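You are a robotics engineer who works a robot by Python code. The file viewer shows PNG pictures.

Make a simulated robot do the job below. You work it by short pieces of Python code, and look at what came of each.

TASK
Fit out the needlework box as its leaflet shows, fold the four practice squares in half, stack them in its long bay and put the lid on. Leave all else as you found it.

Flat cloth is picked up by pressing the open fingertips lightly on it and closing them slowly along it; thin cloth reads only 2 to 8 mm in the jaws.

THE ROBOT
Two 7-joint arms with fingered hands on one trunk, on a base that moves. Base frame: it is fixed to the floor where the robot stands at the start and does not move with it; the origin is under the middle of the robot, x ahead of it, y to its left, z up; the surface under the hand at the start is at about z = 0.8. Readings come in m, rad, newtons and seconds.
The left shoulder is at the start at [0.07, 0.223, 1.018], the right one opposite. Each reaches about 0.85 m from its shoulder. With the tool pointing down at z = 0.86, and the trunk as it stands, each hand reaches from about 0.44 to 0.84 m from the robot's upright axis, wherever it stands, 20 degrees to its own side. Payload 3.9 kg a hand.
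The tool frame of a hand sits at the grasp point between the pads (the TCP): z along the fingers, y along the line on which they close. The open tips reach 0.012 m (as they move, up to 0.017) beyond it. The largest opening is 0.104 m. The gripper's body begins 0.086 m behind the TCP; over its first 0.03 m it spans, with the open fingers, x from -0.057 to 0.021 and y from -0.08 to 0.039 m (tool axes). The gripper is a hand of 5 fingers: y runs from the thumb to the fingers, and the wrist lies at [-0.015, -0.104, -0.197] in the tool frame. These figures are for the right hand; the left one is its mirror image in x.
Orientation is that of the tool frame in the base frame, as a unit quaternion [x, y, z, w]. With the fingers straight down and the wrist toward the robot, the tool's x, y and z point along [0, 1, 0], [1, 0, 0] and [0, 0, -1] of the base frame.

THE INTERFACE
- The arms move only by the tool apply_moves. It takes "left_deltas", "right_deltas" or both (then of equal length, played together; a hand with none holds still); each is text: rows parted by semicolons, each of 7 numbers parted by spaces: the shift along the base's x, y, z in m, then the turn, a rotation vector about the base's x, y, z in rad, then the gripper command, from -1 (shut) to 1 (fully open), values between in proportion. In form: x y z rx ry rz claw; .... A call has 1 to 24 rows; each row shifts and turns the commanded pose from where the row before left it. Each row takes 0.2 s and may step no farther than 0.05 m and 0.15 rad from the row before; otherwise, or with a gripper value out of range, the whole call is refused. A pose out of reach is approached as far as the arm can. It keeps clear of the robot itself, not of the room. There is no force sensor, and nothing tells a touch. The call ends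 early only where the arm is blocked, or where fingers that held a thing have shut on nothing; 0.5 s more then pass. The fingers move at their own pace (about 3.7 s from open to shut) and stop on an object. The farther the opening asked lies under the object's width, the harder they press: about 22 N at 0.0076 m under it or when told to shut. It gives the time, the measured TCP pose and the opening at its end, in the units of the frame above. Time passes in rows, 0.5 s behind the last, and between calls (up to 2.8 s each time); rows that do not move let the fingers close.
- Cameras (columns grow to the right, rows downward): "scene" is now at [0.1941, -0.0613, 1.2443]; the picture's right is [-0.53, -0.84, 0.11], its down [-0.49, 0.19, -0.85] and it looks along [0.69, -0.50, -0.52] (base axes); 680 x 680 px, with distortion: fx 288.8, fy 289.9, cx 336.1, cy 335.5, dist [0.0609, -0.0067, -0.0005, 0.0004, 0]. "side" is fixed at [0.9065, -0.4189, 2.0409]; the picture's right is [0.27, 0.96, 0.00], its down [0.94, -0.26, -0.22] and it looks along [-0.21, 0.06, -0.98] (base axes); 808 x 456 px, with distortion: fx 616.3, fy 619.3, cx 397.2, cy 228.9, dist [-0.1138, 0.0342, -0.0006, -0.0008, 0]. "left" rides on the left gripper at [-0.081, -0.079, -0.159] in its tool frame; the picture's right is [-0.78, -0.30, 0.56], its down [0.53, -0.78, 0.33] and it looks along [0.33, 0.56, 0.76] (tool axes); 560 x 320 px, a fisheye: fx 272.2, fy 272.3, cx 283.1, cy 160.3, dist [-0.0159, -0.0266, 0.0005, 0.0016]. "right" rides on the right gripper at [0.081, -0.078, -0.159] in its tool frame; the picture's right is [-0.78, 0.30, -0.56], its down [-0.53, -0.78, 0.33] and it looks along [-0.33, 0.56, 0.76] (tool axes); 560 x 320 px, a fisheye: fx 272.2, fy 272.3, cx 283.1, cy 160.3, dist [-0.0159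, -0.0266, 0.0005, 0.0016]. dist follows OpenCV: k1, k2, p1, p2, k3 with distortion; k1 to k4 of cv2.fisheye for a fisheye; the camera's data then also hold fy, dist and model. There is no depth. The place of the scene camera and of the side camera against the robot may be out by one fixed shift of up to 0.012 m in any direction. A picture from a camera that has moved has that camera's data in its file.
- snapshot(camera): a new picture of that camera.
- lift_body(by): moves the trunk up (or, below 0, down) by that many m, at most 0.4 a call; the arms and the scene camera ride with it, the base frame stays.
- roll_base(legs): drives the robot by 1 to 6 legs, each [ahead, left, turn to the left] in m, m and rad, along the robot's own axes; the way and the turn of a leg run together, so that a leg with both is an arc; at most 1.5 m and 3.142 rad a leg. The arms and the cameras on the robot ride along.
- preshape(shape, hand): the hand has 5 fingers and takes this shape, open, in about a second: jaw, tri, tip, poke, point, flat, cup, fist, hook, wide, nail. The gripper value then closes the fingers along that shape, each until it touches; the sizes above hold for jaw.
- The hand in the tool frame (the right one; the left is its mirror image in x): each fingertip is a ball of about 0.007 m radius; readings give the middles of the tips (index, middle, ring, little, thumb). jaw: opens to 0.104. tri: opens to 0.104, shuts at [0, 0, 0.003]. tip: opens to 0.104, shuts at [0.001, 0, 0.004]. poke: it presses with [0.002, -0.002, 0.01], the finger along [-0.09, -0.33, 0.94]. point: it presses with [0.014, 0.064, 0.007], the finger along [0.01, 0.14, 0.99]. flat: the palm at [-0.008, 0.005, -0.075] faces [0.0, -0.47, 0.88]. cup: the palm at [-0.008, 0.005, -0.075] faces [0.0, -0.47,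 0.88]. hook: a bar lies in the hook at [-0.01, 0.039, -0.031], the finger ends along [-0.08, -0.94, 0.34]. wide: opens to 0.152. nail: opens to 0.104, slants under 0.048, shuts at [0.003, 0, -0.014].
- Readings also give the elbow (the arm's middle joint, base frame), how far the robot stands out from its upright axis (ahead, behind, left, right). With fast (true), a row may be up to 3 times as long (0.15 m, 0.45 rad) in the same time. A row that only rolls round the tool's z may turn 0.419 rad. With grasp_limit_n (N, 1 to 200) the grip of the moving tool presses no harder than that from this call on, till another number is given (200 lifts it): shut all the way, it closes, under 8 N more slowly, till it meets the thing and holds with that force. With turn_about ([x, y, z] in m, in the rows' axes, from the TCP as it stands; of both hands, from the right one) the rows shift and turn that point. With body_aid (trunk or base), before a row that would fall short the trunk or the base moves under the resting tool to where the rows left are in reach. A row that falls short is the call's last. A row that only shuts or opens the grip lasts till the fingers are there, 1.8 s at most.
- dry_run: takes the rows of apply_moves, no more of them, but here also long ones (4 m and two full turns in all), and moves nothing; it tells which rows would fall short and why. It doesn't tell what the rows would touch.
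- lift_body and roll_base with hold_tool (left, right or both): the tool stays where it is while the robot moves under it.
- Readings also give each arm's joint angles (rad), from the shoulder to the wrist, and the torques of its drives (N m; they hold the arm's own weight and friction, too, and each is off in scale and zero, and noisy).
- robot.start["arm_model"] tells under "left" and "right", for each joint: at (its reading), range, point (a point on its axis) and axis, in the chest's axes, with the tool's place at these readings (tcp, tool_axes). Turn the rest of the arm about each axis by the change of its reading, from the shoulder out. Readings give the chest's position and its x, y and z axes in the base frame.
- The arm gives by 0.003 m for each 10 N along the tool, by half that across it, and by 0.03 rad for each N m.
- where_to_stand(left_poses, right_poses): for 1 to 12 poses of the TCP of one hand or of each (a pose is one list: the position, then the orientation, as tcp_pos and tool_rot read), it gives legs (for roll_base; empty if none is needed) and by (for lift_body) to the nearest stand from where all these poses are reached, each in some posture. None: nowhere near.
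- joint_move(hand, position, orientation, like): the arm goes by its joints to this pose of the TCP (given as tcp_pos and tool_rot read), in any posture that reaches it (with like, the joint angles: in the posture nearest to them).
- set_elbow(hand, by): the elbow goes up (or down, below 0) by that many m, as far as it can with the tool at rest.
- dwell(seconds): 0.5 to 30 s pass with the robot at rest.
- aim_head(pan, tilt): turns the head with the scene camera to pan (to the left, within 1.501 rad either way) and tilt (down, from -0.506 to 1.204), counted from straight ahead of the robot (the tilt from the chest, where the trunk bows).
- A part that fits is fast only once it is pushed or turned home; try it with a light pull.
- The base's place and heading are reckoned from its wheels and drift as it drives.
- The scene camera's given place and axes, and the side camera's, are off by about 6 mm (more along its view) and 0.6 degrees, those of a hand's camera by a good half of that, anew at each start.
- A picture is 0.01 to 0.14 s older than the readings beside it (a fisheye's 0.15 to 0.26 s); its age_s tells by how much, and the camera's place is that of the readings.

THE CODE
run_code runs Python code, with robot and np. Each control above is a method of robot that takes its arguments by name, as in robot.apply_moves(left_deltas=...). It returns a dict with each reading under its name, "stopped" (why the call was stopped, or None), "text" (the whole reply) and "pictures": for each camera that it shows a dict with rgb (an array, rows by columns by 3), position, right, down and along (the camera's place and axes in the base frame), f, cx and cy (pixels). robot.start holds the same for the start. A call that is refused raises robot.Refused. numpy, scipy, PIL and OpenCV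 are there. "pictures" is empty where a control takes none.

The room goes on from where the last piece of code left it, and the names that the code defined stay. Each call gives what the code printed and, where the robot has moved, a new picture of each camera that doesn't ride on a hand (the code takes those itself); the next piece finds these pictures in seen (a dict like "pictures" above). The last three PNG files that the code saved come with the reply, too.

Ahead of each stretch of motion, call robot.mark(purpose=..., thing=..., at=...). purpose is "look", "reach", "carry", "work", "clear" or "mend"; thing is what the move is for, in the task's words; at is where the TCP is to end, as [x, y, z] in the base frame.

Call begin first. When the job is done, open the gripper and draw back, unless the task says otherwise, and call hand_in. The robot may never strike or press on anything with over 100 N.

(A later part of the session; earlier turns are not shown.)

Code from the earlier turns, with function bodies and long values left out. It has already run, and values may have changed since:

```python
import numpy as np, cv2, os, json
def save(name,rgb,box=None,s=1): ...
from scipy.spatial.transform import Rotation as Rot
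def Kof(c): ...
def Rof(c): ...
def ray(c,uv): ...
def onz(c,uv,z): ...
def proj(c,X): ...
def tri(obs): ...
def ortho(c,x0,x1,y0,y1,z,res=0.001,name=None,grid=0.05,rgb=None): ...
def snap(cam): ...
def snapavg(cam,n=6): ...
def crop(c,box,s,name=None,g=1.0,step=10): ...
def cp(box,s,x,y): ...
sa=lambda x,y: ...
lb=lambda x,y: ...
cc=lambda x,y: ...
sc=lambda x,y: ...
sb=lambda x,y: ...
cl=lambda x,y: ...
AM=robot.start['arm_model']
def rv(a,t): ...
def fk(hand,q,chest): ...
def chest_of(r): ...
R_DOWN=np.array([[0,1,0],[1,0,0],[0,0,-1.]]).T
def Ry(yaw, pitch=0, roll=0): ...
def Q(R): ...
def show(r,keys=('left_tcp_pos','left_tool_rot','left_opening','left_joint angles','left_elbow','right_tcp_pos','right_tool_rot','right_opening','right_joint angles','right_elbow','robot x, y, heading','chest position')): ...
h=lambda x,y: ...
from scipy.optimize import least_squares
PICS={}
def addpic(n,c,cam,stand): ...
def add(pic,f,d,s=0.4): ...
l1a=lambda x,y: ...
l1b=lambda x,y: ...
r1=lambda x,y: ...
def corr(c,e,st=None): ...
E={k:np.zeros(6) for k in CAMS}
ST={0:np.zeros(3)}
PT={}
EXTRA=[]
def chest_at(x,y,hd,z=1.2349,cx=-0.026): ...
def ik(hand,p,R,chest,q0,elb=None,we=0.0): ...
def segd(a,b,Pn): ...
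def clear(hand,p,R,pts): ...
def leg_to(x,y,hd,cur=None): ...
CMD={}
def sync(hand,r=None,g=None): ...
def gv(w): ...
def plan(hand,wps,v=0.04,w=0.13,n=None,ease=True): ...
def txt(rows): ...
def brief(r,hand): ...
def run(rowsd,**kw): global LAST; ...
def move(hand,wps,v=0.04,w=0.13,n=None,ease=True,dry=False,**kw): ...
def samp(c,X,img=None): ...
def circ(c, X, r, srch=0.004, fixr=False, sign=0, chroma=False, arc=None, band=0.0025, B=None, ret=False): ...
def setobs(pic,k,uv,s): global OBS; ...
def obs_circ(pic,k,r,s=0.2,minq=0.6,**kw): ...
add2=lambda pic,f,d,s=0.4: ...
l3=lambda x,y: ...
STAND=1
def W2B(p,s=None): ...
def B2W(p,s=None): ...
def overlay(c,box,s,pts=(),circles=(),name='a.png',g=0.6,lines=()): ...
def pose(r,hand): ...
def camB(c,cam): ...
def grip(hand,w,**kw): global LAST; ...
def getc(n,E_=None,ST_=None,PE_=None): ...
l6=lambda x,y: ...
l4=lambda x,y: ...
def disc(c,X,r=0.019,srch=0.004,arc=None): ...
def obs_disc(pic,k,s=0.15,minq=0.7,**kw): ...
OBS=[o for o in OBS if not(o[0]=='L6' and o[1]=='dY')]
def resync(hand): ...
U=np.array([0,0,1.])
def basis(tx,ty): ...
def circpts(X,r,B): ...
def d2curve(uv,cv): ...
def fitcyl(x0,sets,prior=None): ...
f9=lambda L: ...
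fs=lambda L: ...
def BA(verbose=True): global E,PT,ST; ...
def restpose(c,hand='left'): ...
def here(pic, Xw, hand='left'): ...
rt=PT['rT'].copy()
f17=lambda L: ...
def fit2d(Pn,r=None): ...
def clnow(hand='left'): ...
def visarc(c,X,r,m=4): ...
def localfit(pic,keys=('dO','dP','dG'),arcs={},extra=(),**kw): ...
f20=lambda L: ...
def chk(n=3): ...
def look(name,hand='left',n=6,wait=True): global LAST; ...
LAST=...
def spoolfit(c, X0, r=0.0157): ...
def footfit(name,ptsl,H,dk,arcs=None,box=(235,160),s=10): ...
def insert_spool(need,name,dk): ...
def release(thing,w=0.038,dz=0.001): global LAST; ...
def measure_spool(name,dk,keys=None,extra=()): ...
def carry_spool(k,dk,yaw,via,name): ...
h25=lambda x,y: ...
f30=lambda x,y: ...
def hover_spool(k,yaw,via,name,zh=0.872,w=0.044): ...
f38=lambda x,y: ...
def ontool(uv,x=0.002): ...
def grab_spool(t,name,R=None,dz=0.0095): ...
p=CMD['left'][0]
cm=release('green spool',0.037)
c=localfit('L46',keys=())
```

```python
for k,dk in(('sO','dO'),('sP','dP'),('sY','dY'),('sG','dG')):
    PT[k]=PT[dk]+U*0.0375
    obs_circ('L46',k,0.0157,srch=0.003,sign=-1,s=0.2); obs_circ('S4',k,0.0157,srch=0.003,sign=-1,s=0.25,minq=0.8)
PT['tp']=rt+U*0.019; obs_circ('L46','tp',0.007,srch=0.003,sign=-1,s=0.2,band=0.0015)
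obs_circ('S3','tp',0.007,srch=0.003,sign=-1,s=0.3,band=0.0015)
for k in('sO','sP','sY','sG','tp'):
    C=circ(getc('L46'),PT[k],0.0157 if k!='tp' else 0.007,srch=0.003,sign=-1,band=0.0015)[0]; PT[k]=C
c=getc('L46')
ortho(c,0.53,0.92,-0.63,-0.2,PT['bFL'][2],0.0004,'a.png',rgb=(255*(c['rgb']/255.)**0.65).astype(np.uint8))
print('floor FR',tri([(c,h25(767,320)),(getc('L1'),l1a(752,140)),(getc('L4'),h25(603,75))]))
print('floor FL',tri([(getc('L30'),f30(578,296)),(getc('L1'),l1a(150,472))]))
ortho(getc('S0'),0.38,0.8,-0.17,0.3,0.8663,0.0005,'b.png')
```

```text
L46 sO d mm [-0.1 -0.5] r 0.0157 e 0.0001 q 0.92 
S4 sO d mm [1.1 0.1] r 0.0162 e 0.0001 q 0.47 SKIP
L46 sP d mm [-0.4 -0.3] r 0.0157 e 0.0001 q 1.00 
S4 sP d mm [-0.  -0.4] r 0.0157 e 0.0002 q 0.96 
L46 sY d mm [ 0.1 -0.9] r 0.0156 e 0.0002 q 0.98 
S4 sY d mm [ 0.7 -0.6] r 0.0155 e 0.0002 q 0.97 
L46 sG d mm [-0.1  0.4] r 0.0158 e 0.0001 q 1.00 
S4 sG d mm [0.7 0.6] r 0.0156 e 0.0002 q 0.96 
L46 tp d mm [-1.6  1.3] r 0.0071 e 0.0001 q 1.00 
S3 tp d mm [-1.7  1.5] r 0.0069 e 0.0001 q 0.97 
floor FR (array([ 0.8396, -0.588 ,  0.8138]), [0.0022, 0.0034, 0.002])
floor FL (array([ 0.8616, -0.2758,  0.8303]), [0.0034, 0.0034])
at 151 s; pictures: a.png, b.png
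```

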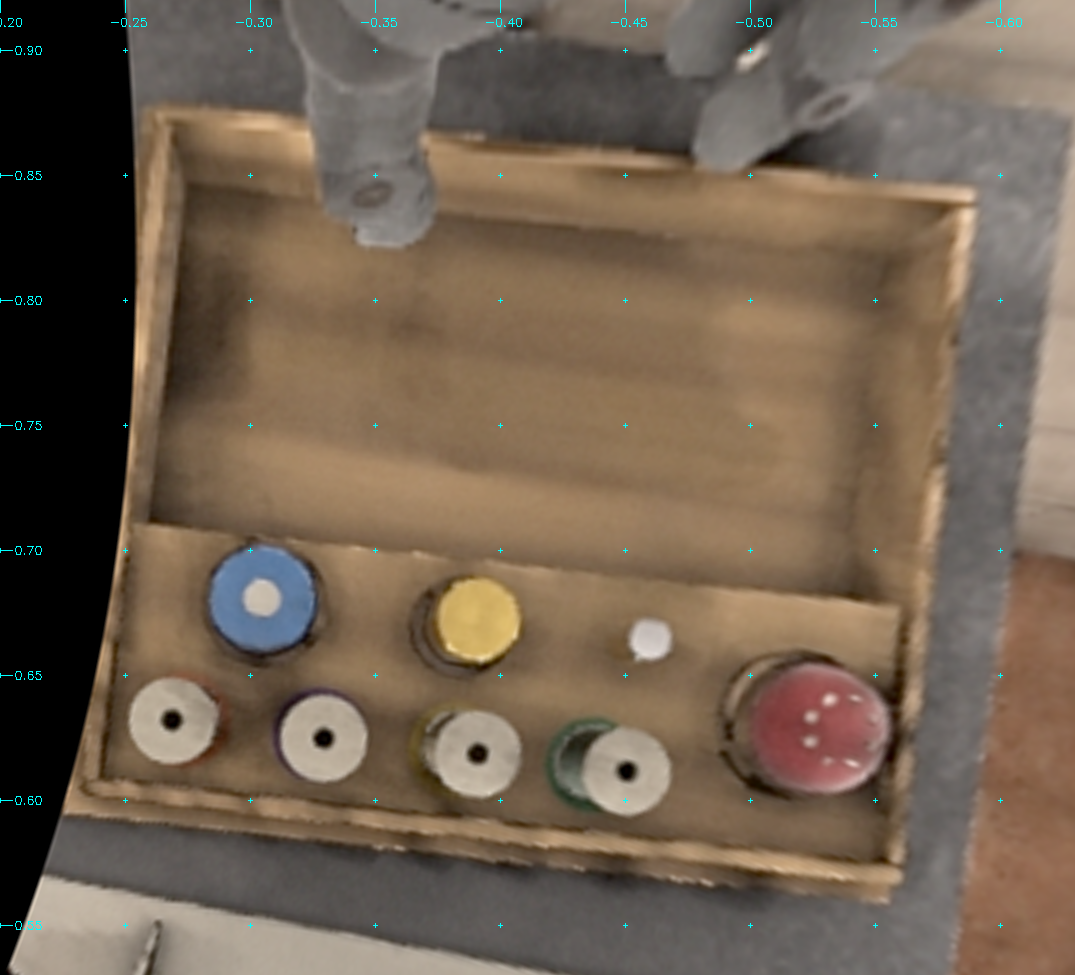

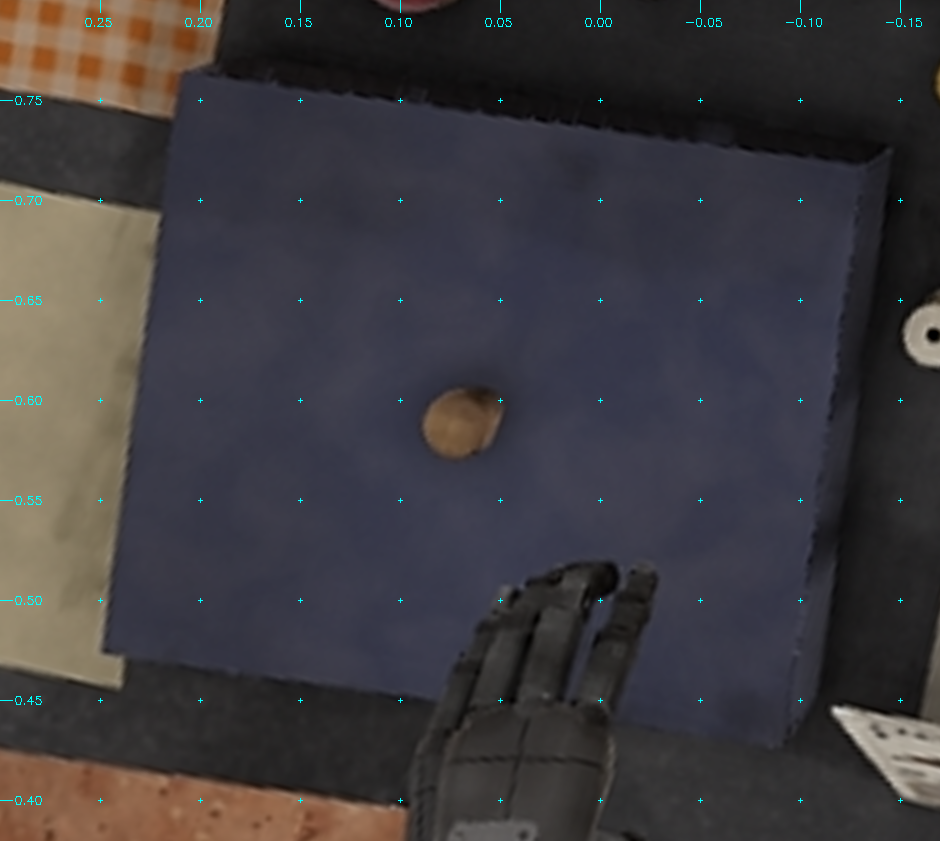

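```python
TA=np.radians(-8.4); NV=np.array([np.cos(TA),np.sin(TA),0]); TV=np.array([-np.sin(TA),np.cos(TA),0])
def NT(n,t,z=0): return n*NV+t*TV+np.array([0,0,z])
def nt(p): return np.array([np.dot(p,NV),np.dot(p,TV),p[2]])
BA_=-6.3; BN=np.array([np.cos(np.radians(BA_)),np.sin(np.radians(BA_)),0]); BT=np.array([-BN[1],BN[0],0])
DECK=np.array([0.6945,-0.4075,0]); FLOOR=0.813
def BAY(d,u,z): return DECK+d*BN+u*BT+np.array([0,0,z])
print(nt(BAY(0.08,0,0)))
SG={'left':1,'right':-1}
def Rpair(hand,ang,inw,pitch=0):
    return Rot.from_euler('z',ang,degrees=True).as_matrix()@Rot.from_euler('y',-pitch,degrees=True).as_matrix()@Rot.from_euler('z',-SG[hand]*inw,degrees=True).as_matrix()@R_DOWN
def ikj3(hand,p,R,chest,j3,q0=None):
    lo,hi=np.array(AM[hand]['range']).T; q0=np.array([1.4,0.4,j3,1.2,1.5,-0.5,0.3]) if q0 is None else np.array(q0)
    def f(q):
        t,T,pts,_=fk(hand,q,chest); return np.concatenate([(t-p)*10,Rot.from_matrix(T@R.T).as_rotvec()*2,(q-q0)*0.002,[(q[2]-j3)*0.3]])
    s=least_squares(f,np.clip(q0,lo+.03,hi-.03),bounds=(lo+0.02,hi-0.02)); t,T,pts,_=fk(hand,s.x,chest); return s.x,np.linalg.norm(t-p),pts
def report(stand,poses,z=1.2349,cx=-0.026,j3s=(-1.6,-2.1)):
    b=NT(stand[0],stand[1]); ch=chest_at(b[0],b[1],stand[2],z,cx); print('stand',stand,z)
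    for nme,fn in poses:
        for hand in('left','right'):
            p,R=fn(hand); out=[]
            for j3 in j3s:
                q,e,pts=ikj3(hand,p,R,ch,j3); cl_=clear(hand,p,R,pts)
                out.append('e%.3f d%.3f elb%s j%s min%.3f'%(e,np.linalg.norm(pts[5]-pts[1]),np.round(nt(pts[3]),2),np.round(q,1),min(cl_.values())))
            print(' ',nme,hand[0],' | '.join(out))
pl=lambda d,z,pitch:(lambda h:(BAY(d,SG[h]*0.095,z),Rpair(h,BA_,22,pitch)))
poses=[('over',pl(0.18,1.0,12)),('wipe',pl(0.18,0.94,12)),('mid',pl(0.1,0.875,6)),('low',pl(0.04,0.826,0))]
for stand in[(0.235,-0.21,-14)]:
    report(stand,poses); report(stand,poses,1.275,-0.035)
```

```text
[ 0.8265 -0.2987  0.    ]
stand (0.235, -0.21, -14) 1.2349
  over l e0.000 d0.548 elb[0.59 0.07 1.2 ] j[ 1.5  0.4 -1.6  1.2  0.9 -0.9  0.8] min0.142 | e0.000 d0.548 elb[0.59 0.05 1.28] j[ 1.7  0.3 -2.1  1.2  1.1 -0.6  1. ] min0.170
  over r e0.000 d0.578 elb[ 0.53 -0.57  1.2 ] j[ 1.5  0.4 -1.6  1.   1.4 -0.6  0.1] min0.087 | e0.000 d0.578 elb[ 0.53 -0.55  1.26] j[ 1.7  0.3 -2.1  1.   1.8 -0.4  0.1] min0.135
  wipe l e0.000 d0.557 elb[0.59 0.07 1.17] j[ 1.4  0.3 -1.6  1.1  0.8 -0.8  0.8] min0.111 | e0.000 d0.557 elb[0.6  0.05 1.24] j[ 1.6  0.3 -2.1  1.1  1.  -0.6  1.1] min0.137
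  wipe r e0.000 d0.587 elb[ 0.53 -0.56  1.17] j[ 1.4  0.3 -1.6  0.9  1.3 -0.5  0.1] min0.053 | e0.000 d0.587 elb[ 0.54 -0.54  1.22] j[ 1.6  0.3 -2.1  0.9  1.8 -0.3  0.1] min0.099
  mid l e0.000 d0.516 elb[0.57 0.09 1.13] j[ 1.3  0.4 -1.6  1.4  0.7 -0.9  1. ] min0.074 | e0.000 d0.516 elb[0.59 0.07 1.21] j[ 1.6  0.3 -2.1  1.4  0.8 -0.7  1.3] min0.093
  mid r e0.000 d0.542 elb[ 0.49 -0.6   1.14] j[ 1.3  0.5 -1.6  1.2  1.1 -0.6  0.4] min0.032 | e0.000 d0.542 elb[ 0.52 -0.59  1.21] j[ 1.5  0.4 -2.1  1.2  1.3 -0.4  0.6] min0.069
  low l e0.000 d0.497 elb[0.56 0.1  1.1 ] j[ 1.1  0.4 -1.6  1.5  0.6 -0.9  1.1] min0.048 | e0.000 d0.497 elb[0.59 0.08 1.19] j[ 1.5  0.4 -2.1  1.5  0.7 -0.7  1.4] min0.060
  low r e0.000 d0.519 elb[ 0.47 -0.62  1.12] j[ 1.2  0.6 -1.6  1.3  1.  -0.7  0.5] min0.009 | e0.000 d0.518 elb[ 0.5  -0.61  1.19] j[ 1.5  0.5 -2.1  1.3  1.1 -0.4  0.7] min0.037
stand (0.235, -0.21, -14) 1.275
  over l e0.000 d0.562 elb[0.58 0.06 1.22] j[ 1.4  0.3 -1.6  1.1  0.8 -0.8  0.8] min0.143 | e0.000 d0.562 elb[0.59 0.04 1.29] j[ 1.7  0.3 -2.1  1.1  1.1 -0.6  1. ] min0.172
  over r e0.000 d0.592 elb[ 0.52 -0.55  1.22] j[ 1.4  0.3 -1.6  0.8  1.4 -0.6  0. ] min0.100 | e0.000 d0.592 elb[ 0.53 -0.54  1.27] j[ 1.6  0.3 -2.1  0.8  1.9 -0.4 -0. ] min0.146
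  wipe l e0.000 d0.576 elb[0.58 0.05 1.19] j[ 1.3  0.3 -1.6  1.   0.8 -0.7  0.8] min0.108 | e0.000 d0.576 elb[0.59 0.03 1.25] j[ 1.5  0.2 -2.1  1.   1.  -0.5  1.1] min0.134
  wipe r e0.000 d0.605 elb[ 0.52 -0.53  1.19] j[ 1.3  0.3 -1.6  0.7  1.5 -0.5 -0.1] min0.065 | e0.000 d0.605 elb[ 0.53 -0.52  1.23] j[ 1.5  0.2 -2.1  0.7  2.  -0.3 -0.2] min0.104
  mid l e0.000 d0.539 elb[0.56 0.08 1.15] j[ 1.2  0.4 -1.6  1.2  0.6 -0.8  1. ] min0.069 | e0.000 d0.539 elb[0.58 0.06 1.22] j[ 1.5  0.3 -2.1  1.2  0.7 -0.6  1.3] min0.090
  mid r e0.000 d0.564 elb[ 0.49 -0.58  1.16] j[ 1.2  0.4 -1.6  1.1  1.1 -0.5  0.3] min0.034 | e0.000 d0.564 elb[ 0.51 -0.57  1.22] j[ 1.4  0.4 -2.1  1.1  1.3 -0.3  0.5] min0.071
  low l e0.000 d0.522 elb[0.54 0.09 1.12] j[ 1.1  0.4 -1.6  1.3  0.6 -0.8  1.1] min0.039 | e0.000 d0.522 elb[0.58 0.06 1.2 ] j[ 1.4  0.3 -2.1  1.3  0.7 -0.7  1.4] min0.055
  low r e0.000 d0.544 elb[ 0.47 -0.6   1.14] j[ 1.1  0.5 -1.6  1.2  1.  -0.6  0.4] min0.004 | e0.000 d0.544 elb[ 0.5  -0.59  1.2 ] j[ 1.4  0.4 -2.1  1.2  1.1 -0.3  0.7] min0.037
at 151 s; pictures: none, as the robot has not moved
```

```python
def goto(*stands,**kw):
    global LAST,STAND
    cur=list(LAST['robot x, y, heading']); legs=[]
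    for n_,t_,hd in stands:
        b=W2B(NT(n_,t_)); hd_=hd-np.degrees(ST[STAND][2]); legs.append(leg_to(b[0],b[1],hd_,cur)); cur=[b[0],b[1],np.radians(hd_)]
    LAST=robot.roll_base(legs=legs,**kw); ST[max(ST)+1]=ST[STAND].copy(); STAND=max(ST)
    x,y,hd=LAST['robot x, y, heading']; print('legs',legs,'stop',LAST['stopped'],'t',LAST['clock'],'at n,t',nt(B2W([x,y,0]))[:2],np.degrees(hd+ST[STAND][2]),'stand',STAND,LAST['stands out'])
    sync('left'); sync('right')
robot.mark(purpose='reach',thing='orange practice square',at=[0.87,0.336,1.05])
goto((0.20,0.0,-8.4),(0.23,0.46,-8.4))
LAST=robot.aim_head(pan=0.0,tilt=0.75); show(LAST)
```

```text
legs [[-0.0408, 0.1841, 0.5817], [0.03, 0.46, 0.0]] stop stopped in leg 2: the robot was blocked (the scanner: something stands in an arm's way); the commanded pose is now the measured one t 159.7 at n,t [0.2236 0.4002] -8.32785199929877 stand 2 [0.62, 0.34, 0.56, 0.61]
stopped: None | t 161.1
   left_tcp_pos [0.8632, 0.5513, 1.049]
   left_tool_rot [0.901, 0.434, -0.003, 0.0]
   left_opening 0.0488
   left_joint angles [1.592, 1.014, -1.55, 1.609, 1.527, -0.96, 0.094]
   left_elbow [0.557, 0.821, 1.234]
   right_tcp_pos [0.5734, -0.1222, 1.2398]
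   right_tool_rot [0.759, 0.651, -0.001, -0.002]
   right_opening 0.1036
   right_joint angles [0.447, 1.822, 0.065, 1.92, 1.759, -1.351, 0.363]
   right_elbow [0.194, -0.166, 1.315]
   robot x, y, heading [0.2817, 0.3653, -0.153]
   chest position [0.2542, 0.3706, 1.234]
at 161 s; pictures: scene, side
```

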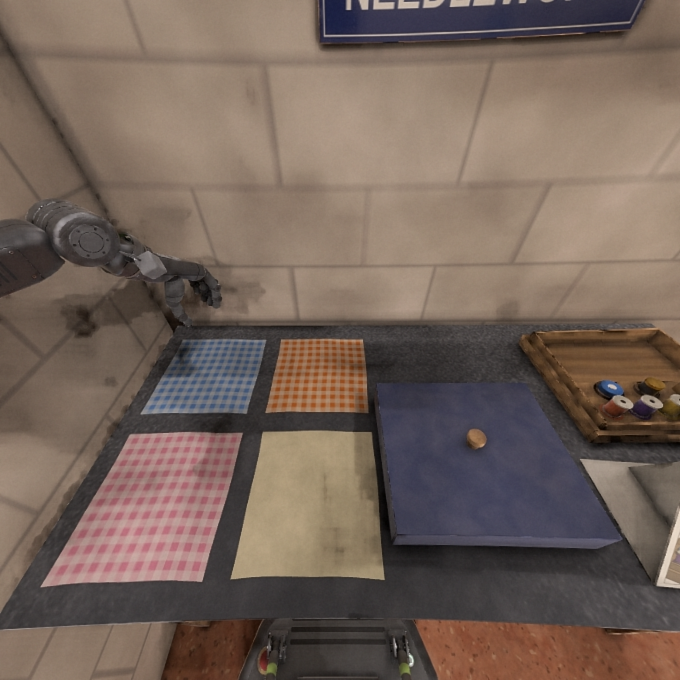

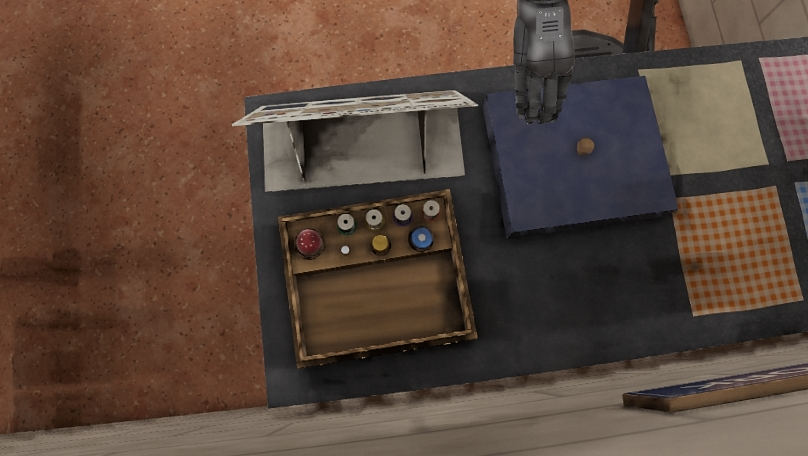

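```python
LAST=robot.dwell(seconds=0.5)
addpic('C5',snapavg('scene',8),'scene',STAND); addpic('S5',snapavg('side',8),'side',0); addpic('R2',snapavg('right',5),'right',STAND); addpic('L47',snapavg('left',5),'left',STAND)
crop(PICS['C5']['c'],(20,310,420,610),3.4,'a.png',0.8,step=20)
crop(PICS['S5']['c'],(620,40,808,330),4.5,'b.png',0.8,step=20)
crop(PICS['C5']['c'],(360,310,680,570),4,'c.png',0.7,step=20)
```

```text
at 162 s; pictures: scene, side, a.png, b.png, c.png
```

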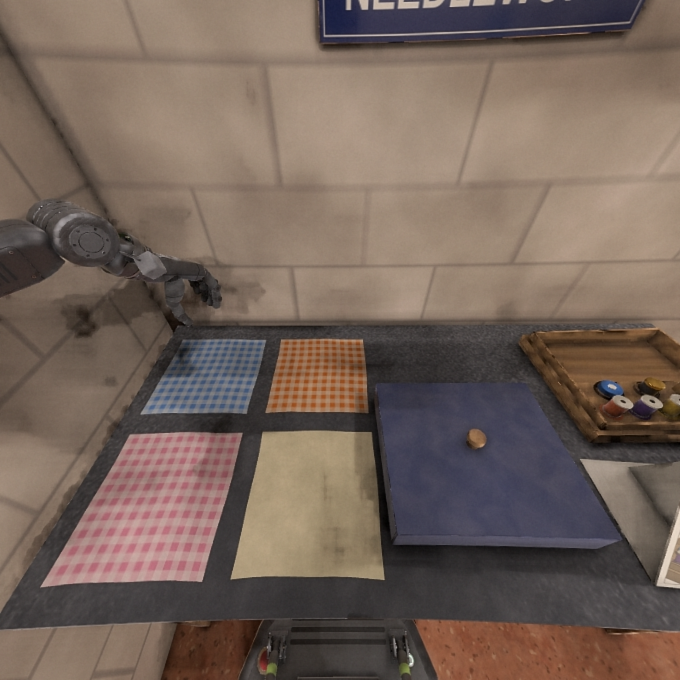

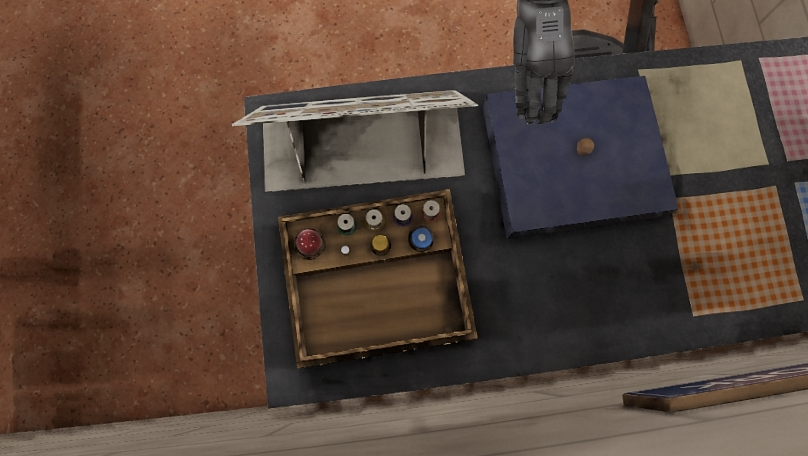

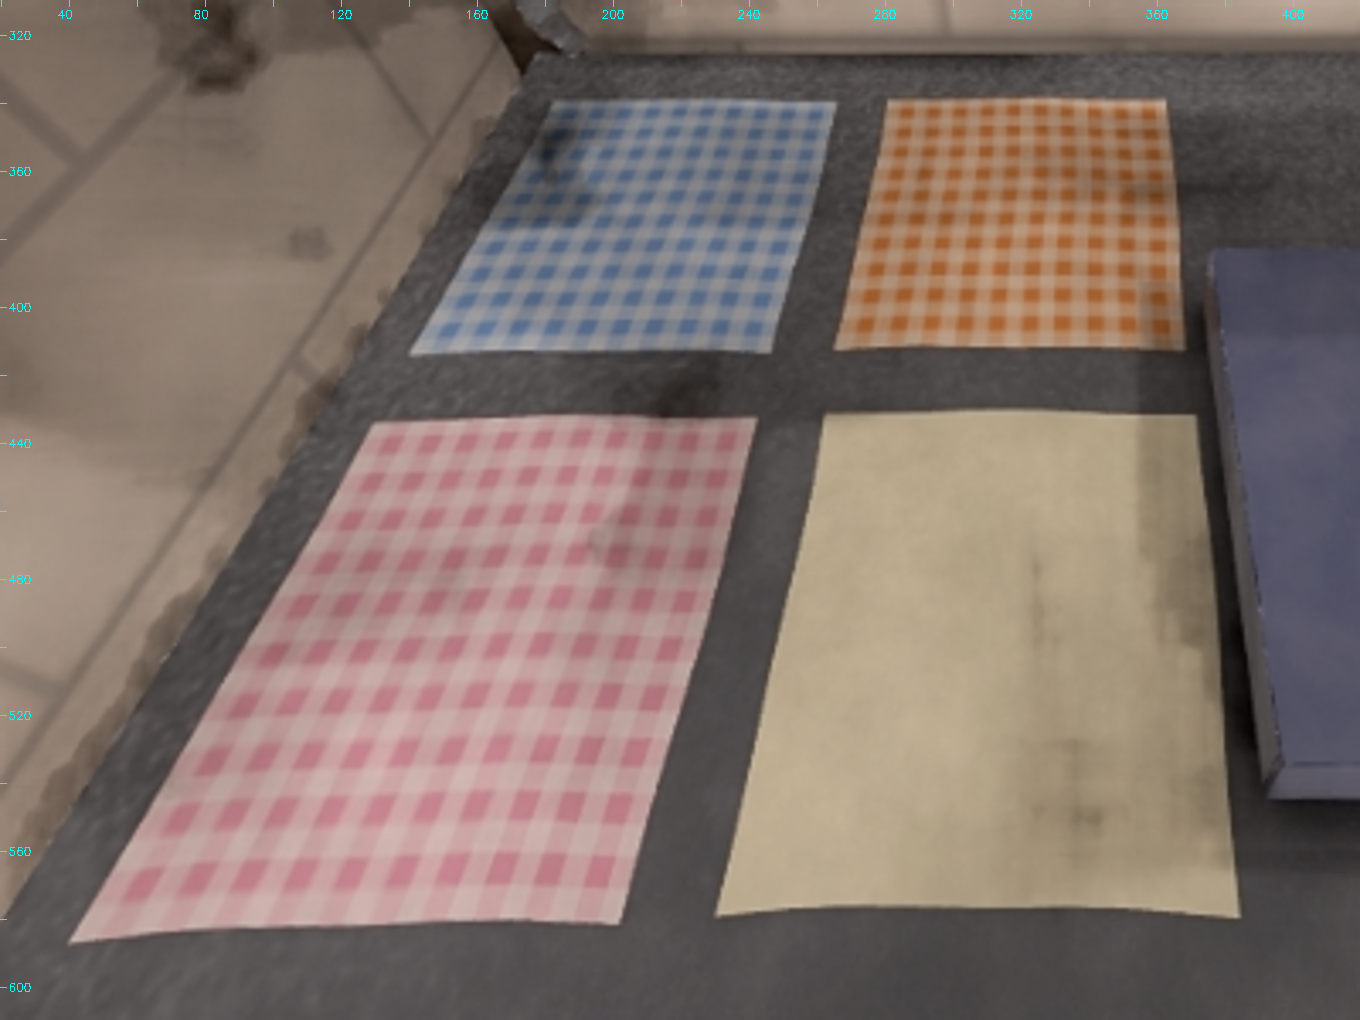

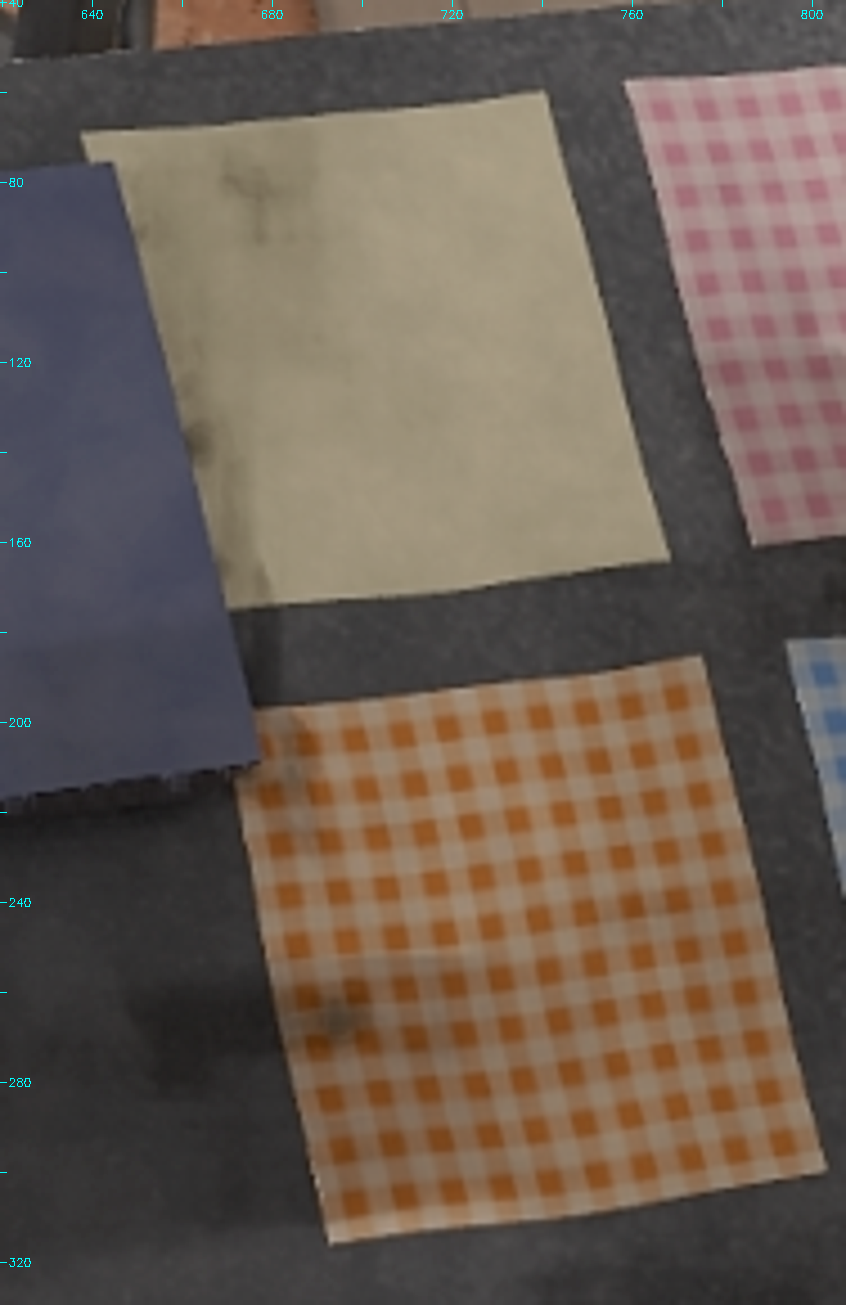

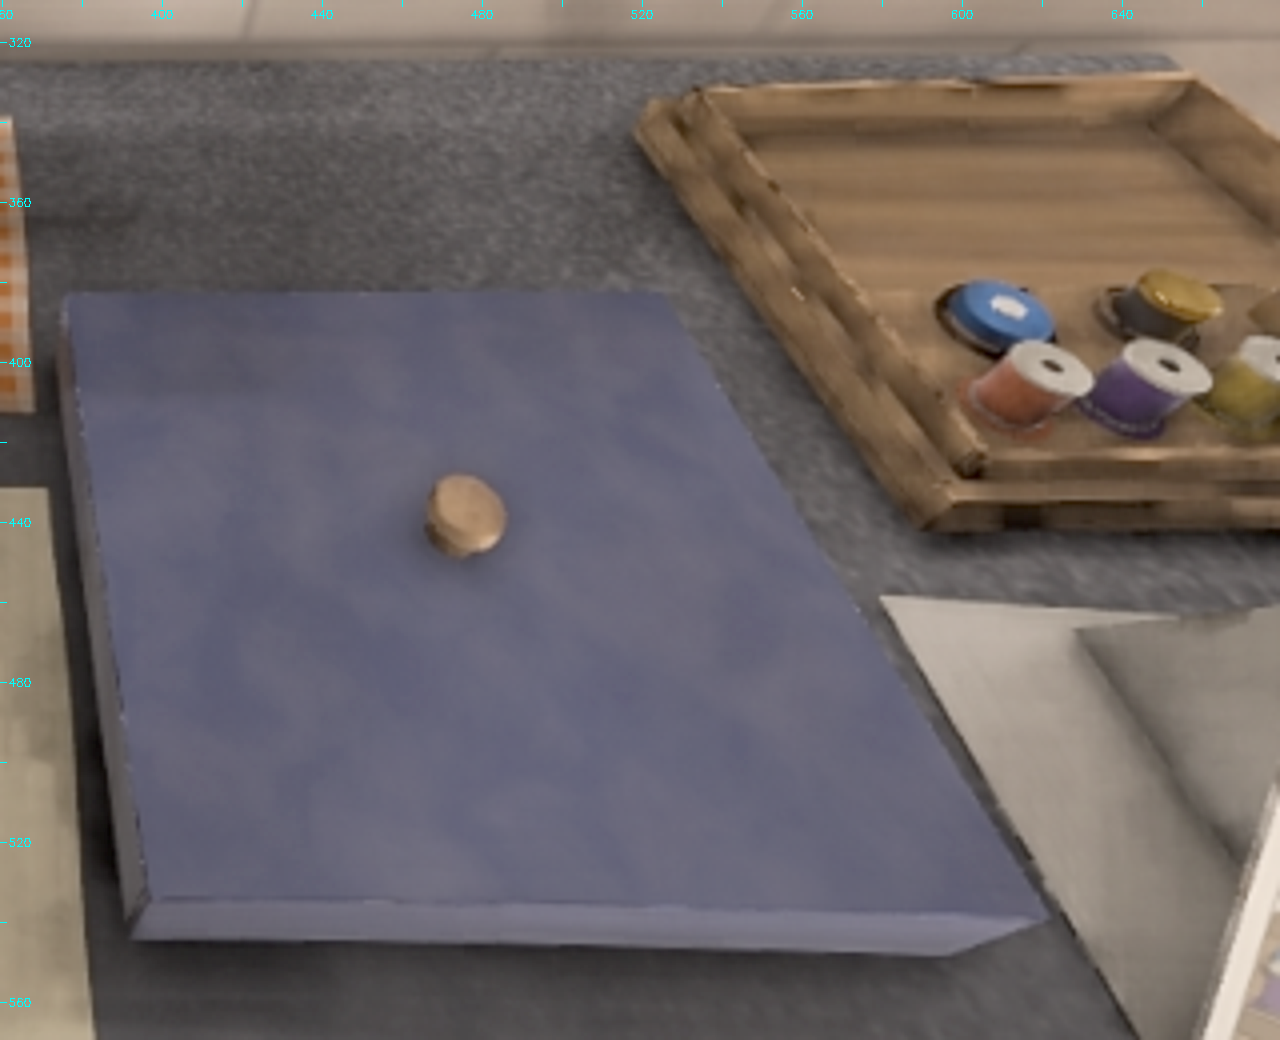

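```python
ca=lambda x,y:cp((20,310),3.4,x,y); s5=lambda x,y:cp((620,40),4.5,x,y); c5=lambda x,y:cp((360,310),4,x,y)
add2('C5',ca,dict(oFL=(887,100),oFR=(1166,100),oNL=(834,350),oNR=(1185,350),yFL=(823,414),yFR=(1197,415),yNL=(715,917),yNR=(1241,918),bluNR=(771,353),pkFR=(757,418),pkNR=(621,924),bluFR=(837,102),bluFL=(552,102),bluNL=(409,356),pkFL=(372,423),pkNL=(68,944)),0.35)
add2('S5',s5,dict(oFL=(827,1169),oFR=(329,1245),oNL=(702,655),yFL=(671,561),yNL=(546,91),yNR=(80,131),bluNR=(786,640),pkFR=(753,546),pkNR=(624,81)),0.35)
add2('S5',s5,dict(lidFL=(261,761),lidNL=(114,161)),0.5)
add2('C5',c5,dict(lidFL=(68,294),lidFR=(664,293),lidNL=(150,899),lidNR=(1049,917),leafbaseL=(880,596),bFL=(697,89),bFR=(1192,72)),0.6)
add2('C5',c5,dict(sO=(1052,367),sP=(1169,366),tp=(1009,306)),0.3)
add2('C1',h,dict(oFL=(381,651),oFR=(516,654),oNL=(305,750),yFL=(286,774),yNL=(143,955),yNR=(379,961),bluFR=(355,650),bluNR=(272,748),pkFR=(252,774),pkNR=(98,956),lidFL=(480,707),lidNL=(398,887),lidNR=(718,892)),0.7)
setobs('S0','lidNR',proj(getc('S0'),np.array([0.4265,-0.0905,0.8663])),0.8)
for k in('sO','sP','sY','sG'): obs_circ('S5',k,0.0157,srch=0.003,sign=-1,s=0.25,minq=0.8)
def flat(D,E_):
    r=[]
    for grp in (['oFL','oFR','oNL','yFL','yNL','yNR','bluNR','pkFR','pkNR','bluFR'],['lidFL','lidFR','lidNL','lidNR'],['sO','sP','sY','sG']):
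        z=np.array([D[g][2] for g in grp if g in D]); r.append((z-z.mean())/0.0004)
    r.append([(D['sO'][2]-D['dO'][2]-0.0375)/0.0004])
    return np.concatenate(r)
EXTRA[:]=[flat]
BA(False); print(ST,E)
ZC=PT['oFL'][2]; c=getc('C5')
for k in('oNR','yFR','bluFL','bluNL','pkFL','pkNL'): PT[k]=onz(c,[o[2] for o in OBS if o[0]=='C5' and o[1]==k][0],ZC)
CL={}
for nme,pre in(('orange','o'),('yellow','y'),('blue','blu'),('pink','pk')):
    Cn=np.array([PT[pre+s] for s in('FL','FR','NR','NL')]); v=(Cn[0]+Cn[1]-Cn[2]-Cn[3])/2; w=(Cn[0]+Cn[3]-Cn[1]-Cn[2])/2
    ang=(np.degrees(np.arctan2(v[1],v[0]))+np.degrees(np.arctan2(w[1],w[0]))-90)/2
    CL[nme]=(Cn.mean(0),ang); print(nme,Cn.mean(0),nt(Cn.mean(0)),round(ang,2),np.linalg.norm(v),np.linalg.norm(w))
for k in('lidFL','lidFR','lidNL','lidNR','dO','sO','bFL'): print(k,PT[k],nt(PT[k]))
print('left table edge',[nt(onz(c,ca(*p),0.8)) for p in[(535,55),(300,450),(10,915)]])
print('elbow',nt(B2W(LAST['left_elbow'])))
```

```text
S5 sO d mm [ 0.8 -0.2] r 0.0156 e 0.0002 q 0.94 
S5 sP d mm [ 0.4 -0.1] r 0.0157 e 0.0001 q 0.96 
S5 sY d mm [0.6 0.3] r 0.0156 e 0.0001 q 0.98 
S5 sG d mm [0.8 0.1] r 0.0156 e 0.0002 q 0.96 
{0: array([0., 0., 0.]), 1: array([ 0.0009, -0.0034,  0.0088]), 2: array([0.0037, 0.0029, 0.0069])} {'side': array([ 0.0042, -0.0018,  0.0049,  0.001 , -0.0023, -0.0019]), 'scene': array([ 0.0023,  0.013 ,  0.0066, -0.007 , -0.0046,  0.004 ]), 'left': array([-0.0005,  0.0002, -0.0029, -0.0015,  0.0036, -0.0012]), 'right': array([-0.0007,  0.0011,  0.0006,  0.0003, -0.0012,  0.0002])}
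orange [0.8687 0.3323 0.807 ] [0.8108 0.4557 0.807 ] -8.84 0.2501375650162274 0.2486295242473355
yellow [0.5734 0.3752 0.8069] [0.5125 0.4549 0.8069] -8.9 0.2498597936863429 0.24947198295677517
blue [0.9106 0.6222 0.8069] [0.81   0.7485 0.8069] -8.96 0.24806434573424388 0.24844913429224116
pink [0.6164 0.6653 0.807 ] [0.5126 0.7482 0.807 ] -8.76 0.24935578013761972 0.24925855442758385
lidFL [0.7618 0.2061 0.8691] [0.7236 0.3152 0.8691]
lidFR [ 0.7153 -0.1317  0.869 ] [ 0.7269 -0.0258  0.869 ]
lidNL [0.4732 0.2461 0.8692] [0.4322 0.3126 0.8692]
lidNR [ 0.4274 -0.0919  0.8691] [ 0.4362 -0.0285  0.8691]
dO [ 0.6324 -0.2728  0.8518] [ 0.6655 -0.1775  0.8518]
sO [ 0.633  -0.2733  0.8895] [ 0.6661 -0.1779  0.8895]
bFL [ 0.8779 -0.2637  0.8591] [ 0.907  -0.1326  0.8591]
left table edge [array([1.0057, 0.917 , 0.8   ]), array([0.6246, 0.9131, 0.8   ]), array([0.401 , 0.9132, 0.8   ])]
elbow [0.4284 0.8986 1.234 ]
at 162 s; pictures: none, as the robot has not moved
```

```python
def clothpose(nme,hand,z,half=0.095,inw=22,pitch=0,dn=0):
    Cc,ang=CL[nme]; a=np.radians(ang); n_=np.array([np.cos(a),np.sin(a),0]); t_=np.array([-n_[1],n_[0],0])
    p=Cc+SG[hand]*half*t_+dn*n_; p[2]=z
    return W2B(p),Rpair(hand,ang-np.degrees(ST[STAND][2]),inw,pitch)
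ch=chest_of(LAST); QT={}
for hand in('left','right'):
    p,R=clothpose('orange',hand,0.90); q1,e,pts=ikj3(hand,p,R,ch,-2.15); QT[hand]=q1; print(hand,q1,e,nt(pts[3]))
    q0=np.array(LAST[hand+'_joint angles'])
    for s in np.linspace(0,1,7):
        t_,T_,pts,_=fk(hand,q0+(q1-q0)*s,ch); print('   ',nt(t_),'elb',nt(pts[3]),'min %.2f'%min(clear(hand,t_,T_,pts).values()))
    p,R=clothpose('orange',hand,0.815); print('  low',ikj3(hand,p,R,ch,-2.15)[:2])
```

```text
left [ 1.6626  0.5409 -2.15    1.4326  1.1924 -0.5185  0.8373] 2.610883979911574e-07 [0.5294 0.7804 1.2439]
    [0.7732 0.6731 1.0459] elb [0.431  0.8945 1.2334] min 0.73
    [0.7855 0.6479 1.0184] elb [0.4513 0.8785 1.2341] min 0.70
    [0.795  0.6237 0.9917] elb [0.4702 0.8612 1.2353] min 0.67
    [0.8021 0.601  0.9664] elb [0.4875 0.8425 1.2369] min 0.65
    [0.8071 0.5799 0.9425] elb [0.5032 0.8228 1.2389] min 0.62
    [0.8103 0.5605 0.9203] elb [0.5172 0.802  1.2413] min 0.60
    [0.8118 0.543  0.9   ] elb [0.5294 0.7804 1.2439] min 0.58
  low (array([ 1.4725,  0.4742, -2.15  ,  1.2725,  1.0371, -0.4117,  0.9211]), np.float64(3.4558362513620536e-07))
right [ 1.657   0.3121 -2.15    1.3661  1.1259 -0.5912  1.0655] 2.820660496831366e-07 [0.5514 0.0951 1.2451]
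    [ 0.5848 -0.035   1.2385] elb [ 0.2158 -0.1345  1.3152] min 0.21
    [ 0.6395 -0.032   1.1484] elb [ 0.2517 -0.1454  1.2384] min 0.13
    [0.6992 0.0315 1.0608] elb [ 0.3132 -0.1325  1.181 ] min 0.11
    [0.7455 0.1358 0.9922] elb [ 0.3878 -0.0976  1.1533] min 0.06
    [0.7695 0.2444 0.9434] elb [ 0.4609 -0.0446  1.1582] min 0.07
    [0.7826 0.3224 0.9102] elb [0.5186 0.0214 1.1919] min 0.11
    [0.8091 0.353  0.9   ] elb [0.5514 0.0951 1.2451] min 0.19
  low (array([ 1.4624,  0.2562, -2.15  ,  1.201 ,  0.9718, -0.507 ,  1.1228]), np.float64(3.3099960653875953e-07))
at 162 s; pictures: none, as the robot has not moved
```

```python
c=snap('side'); save(c['rgb'],'side.png') if False else None
from PIL import Image
Image.fromarray(c['rgb']).resize((1616,912),Image.LANCZOS).save('side.png')
c2=snap('scene'); Image.fromarray(c2['rgb']).resize((1020,1020),Image.LANCZOS).save('scene.png')
```

```text
at 162 s; pictures: side.png, scene.png
```

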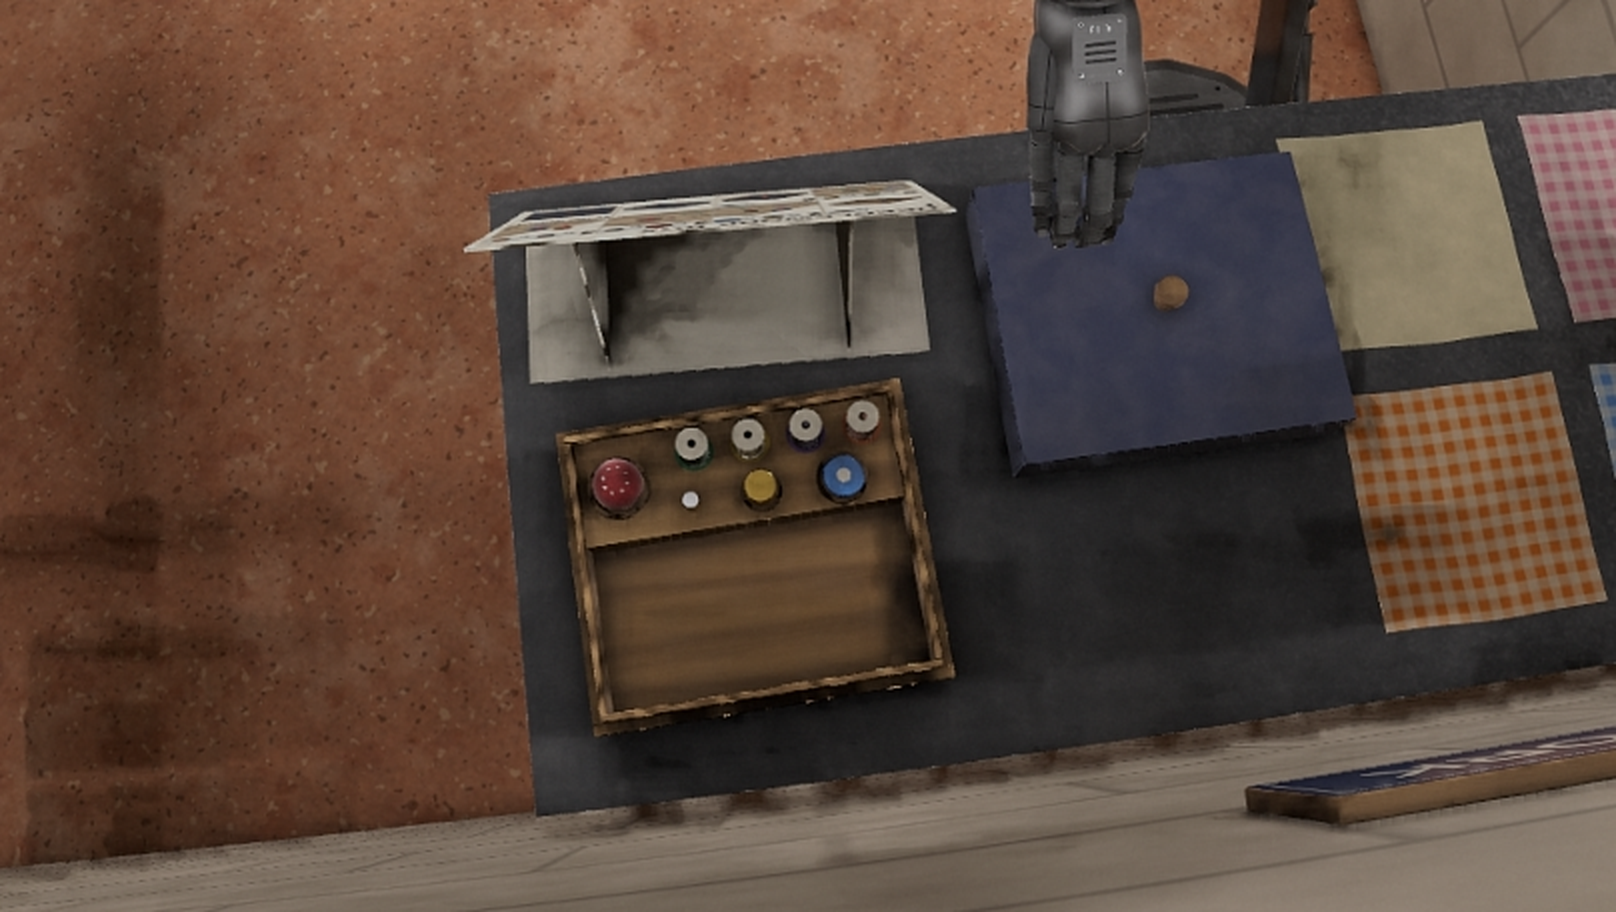

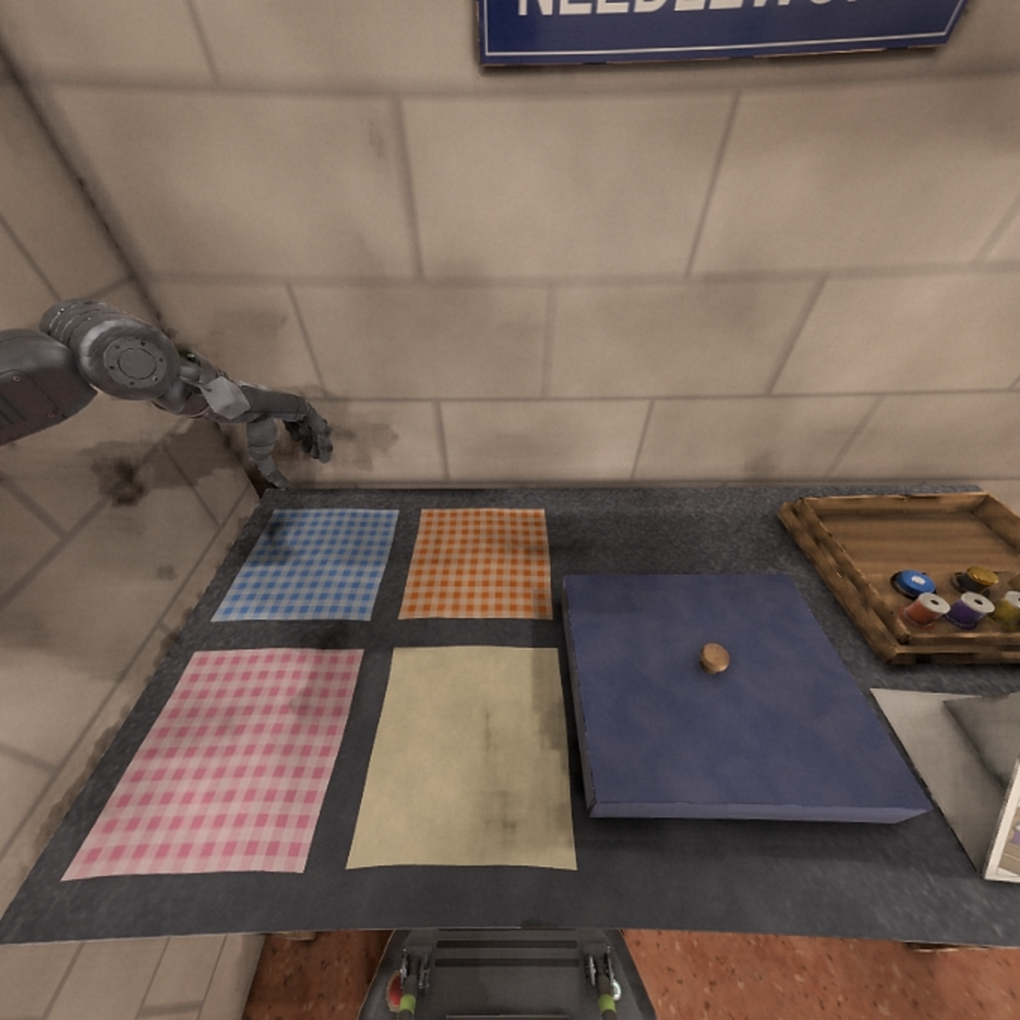

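```python
import glob,os
print(sorted(glob.glob('*.png'),key=os.path.getmtime)[:30]); print(list(PICS))
im=robot.start['pictures']['scene']['rgb']
Image.fromarray(im).resize((1700,1700),Image.LANCZOS).save('st.png')
```

```text
['leaf.png', 'o.png', 'l.png', 'r.png', 'L6.png', 'L3.png', 'a.png', 'b.png', 'c.png', 'side.png', 'scene.png']
['S0', 'C0', 'C1', 'L0', 'L1', 'R1', 'C2', 'L2', 'L3', 'L4', 'L5', 'L6', 'L7', 'L8', 'L9', 'B1', 'C3', 'L10', 'L11', 'S2', 'L12', 'L13', 'L14', 'L15', 'L16', 'L17', 'L18', 'L19', 'L20', 'L21', 'L22', 'L23', 'L24', 'L25', 'L26', 'L27', 'L28', 'L29', 'L30', 'S3', 'L31', 'L32', 'L33', 'L34', 'L35', 'L36', 'L37', 'L38', 'L39', 'L40', 'L41', 'L42', 'L43', 'L44', 'L45', 'L46', 'S4', 'C4', 'C5', 'S5', 'R2', 'L47']
at 162 s; pictures: st.png
```

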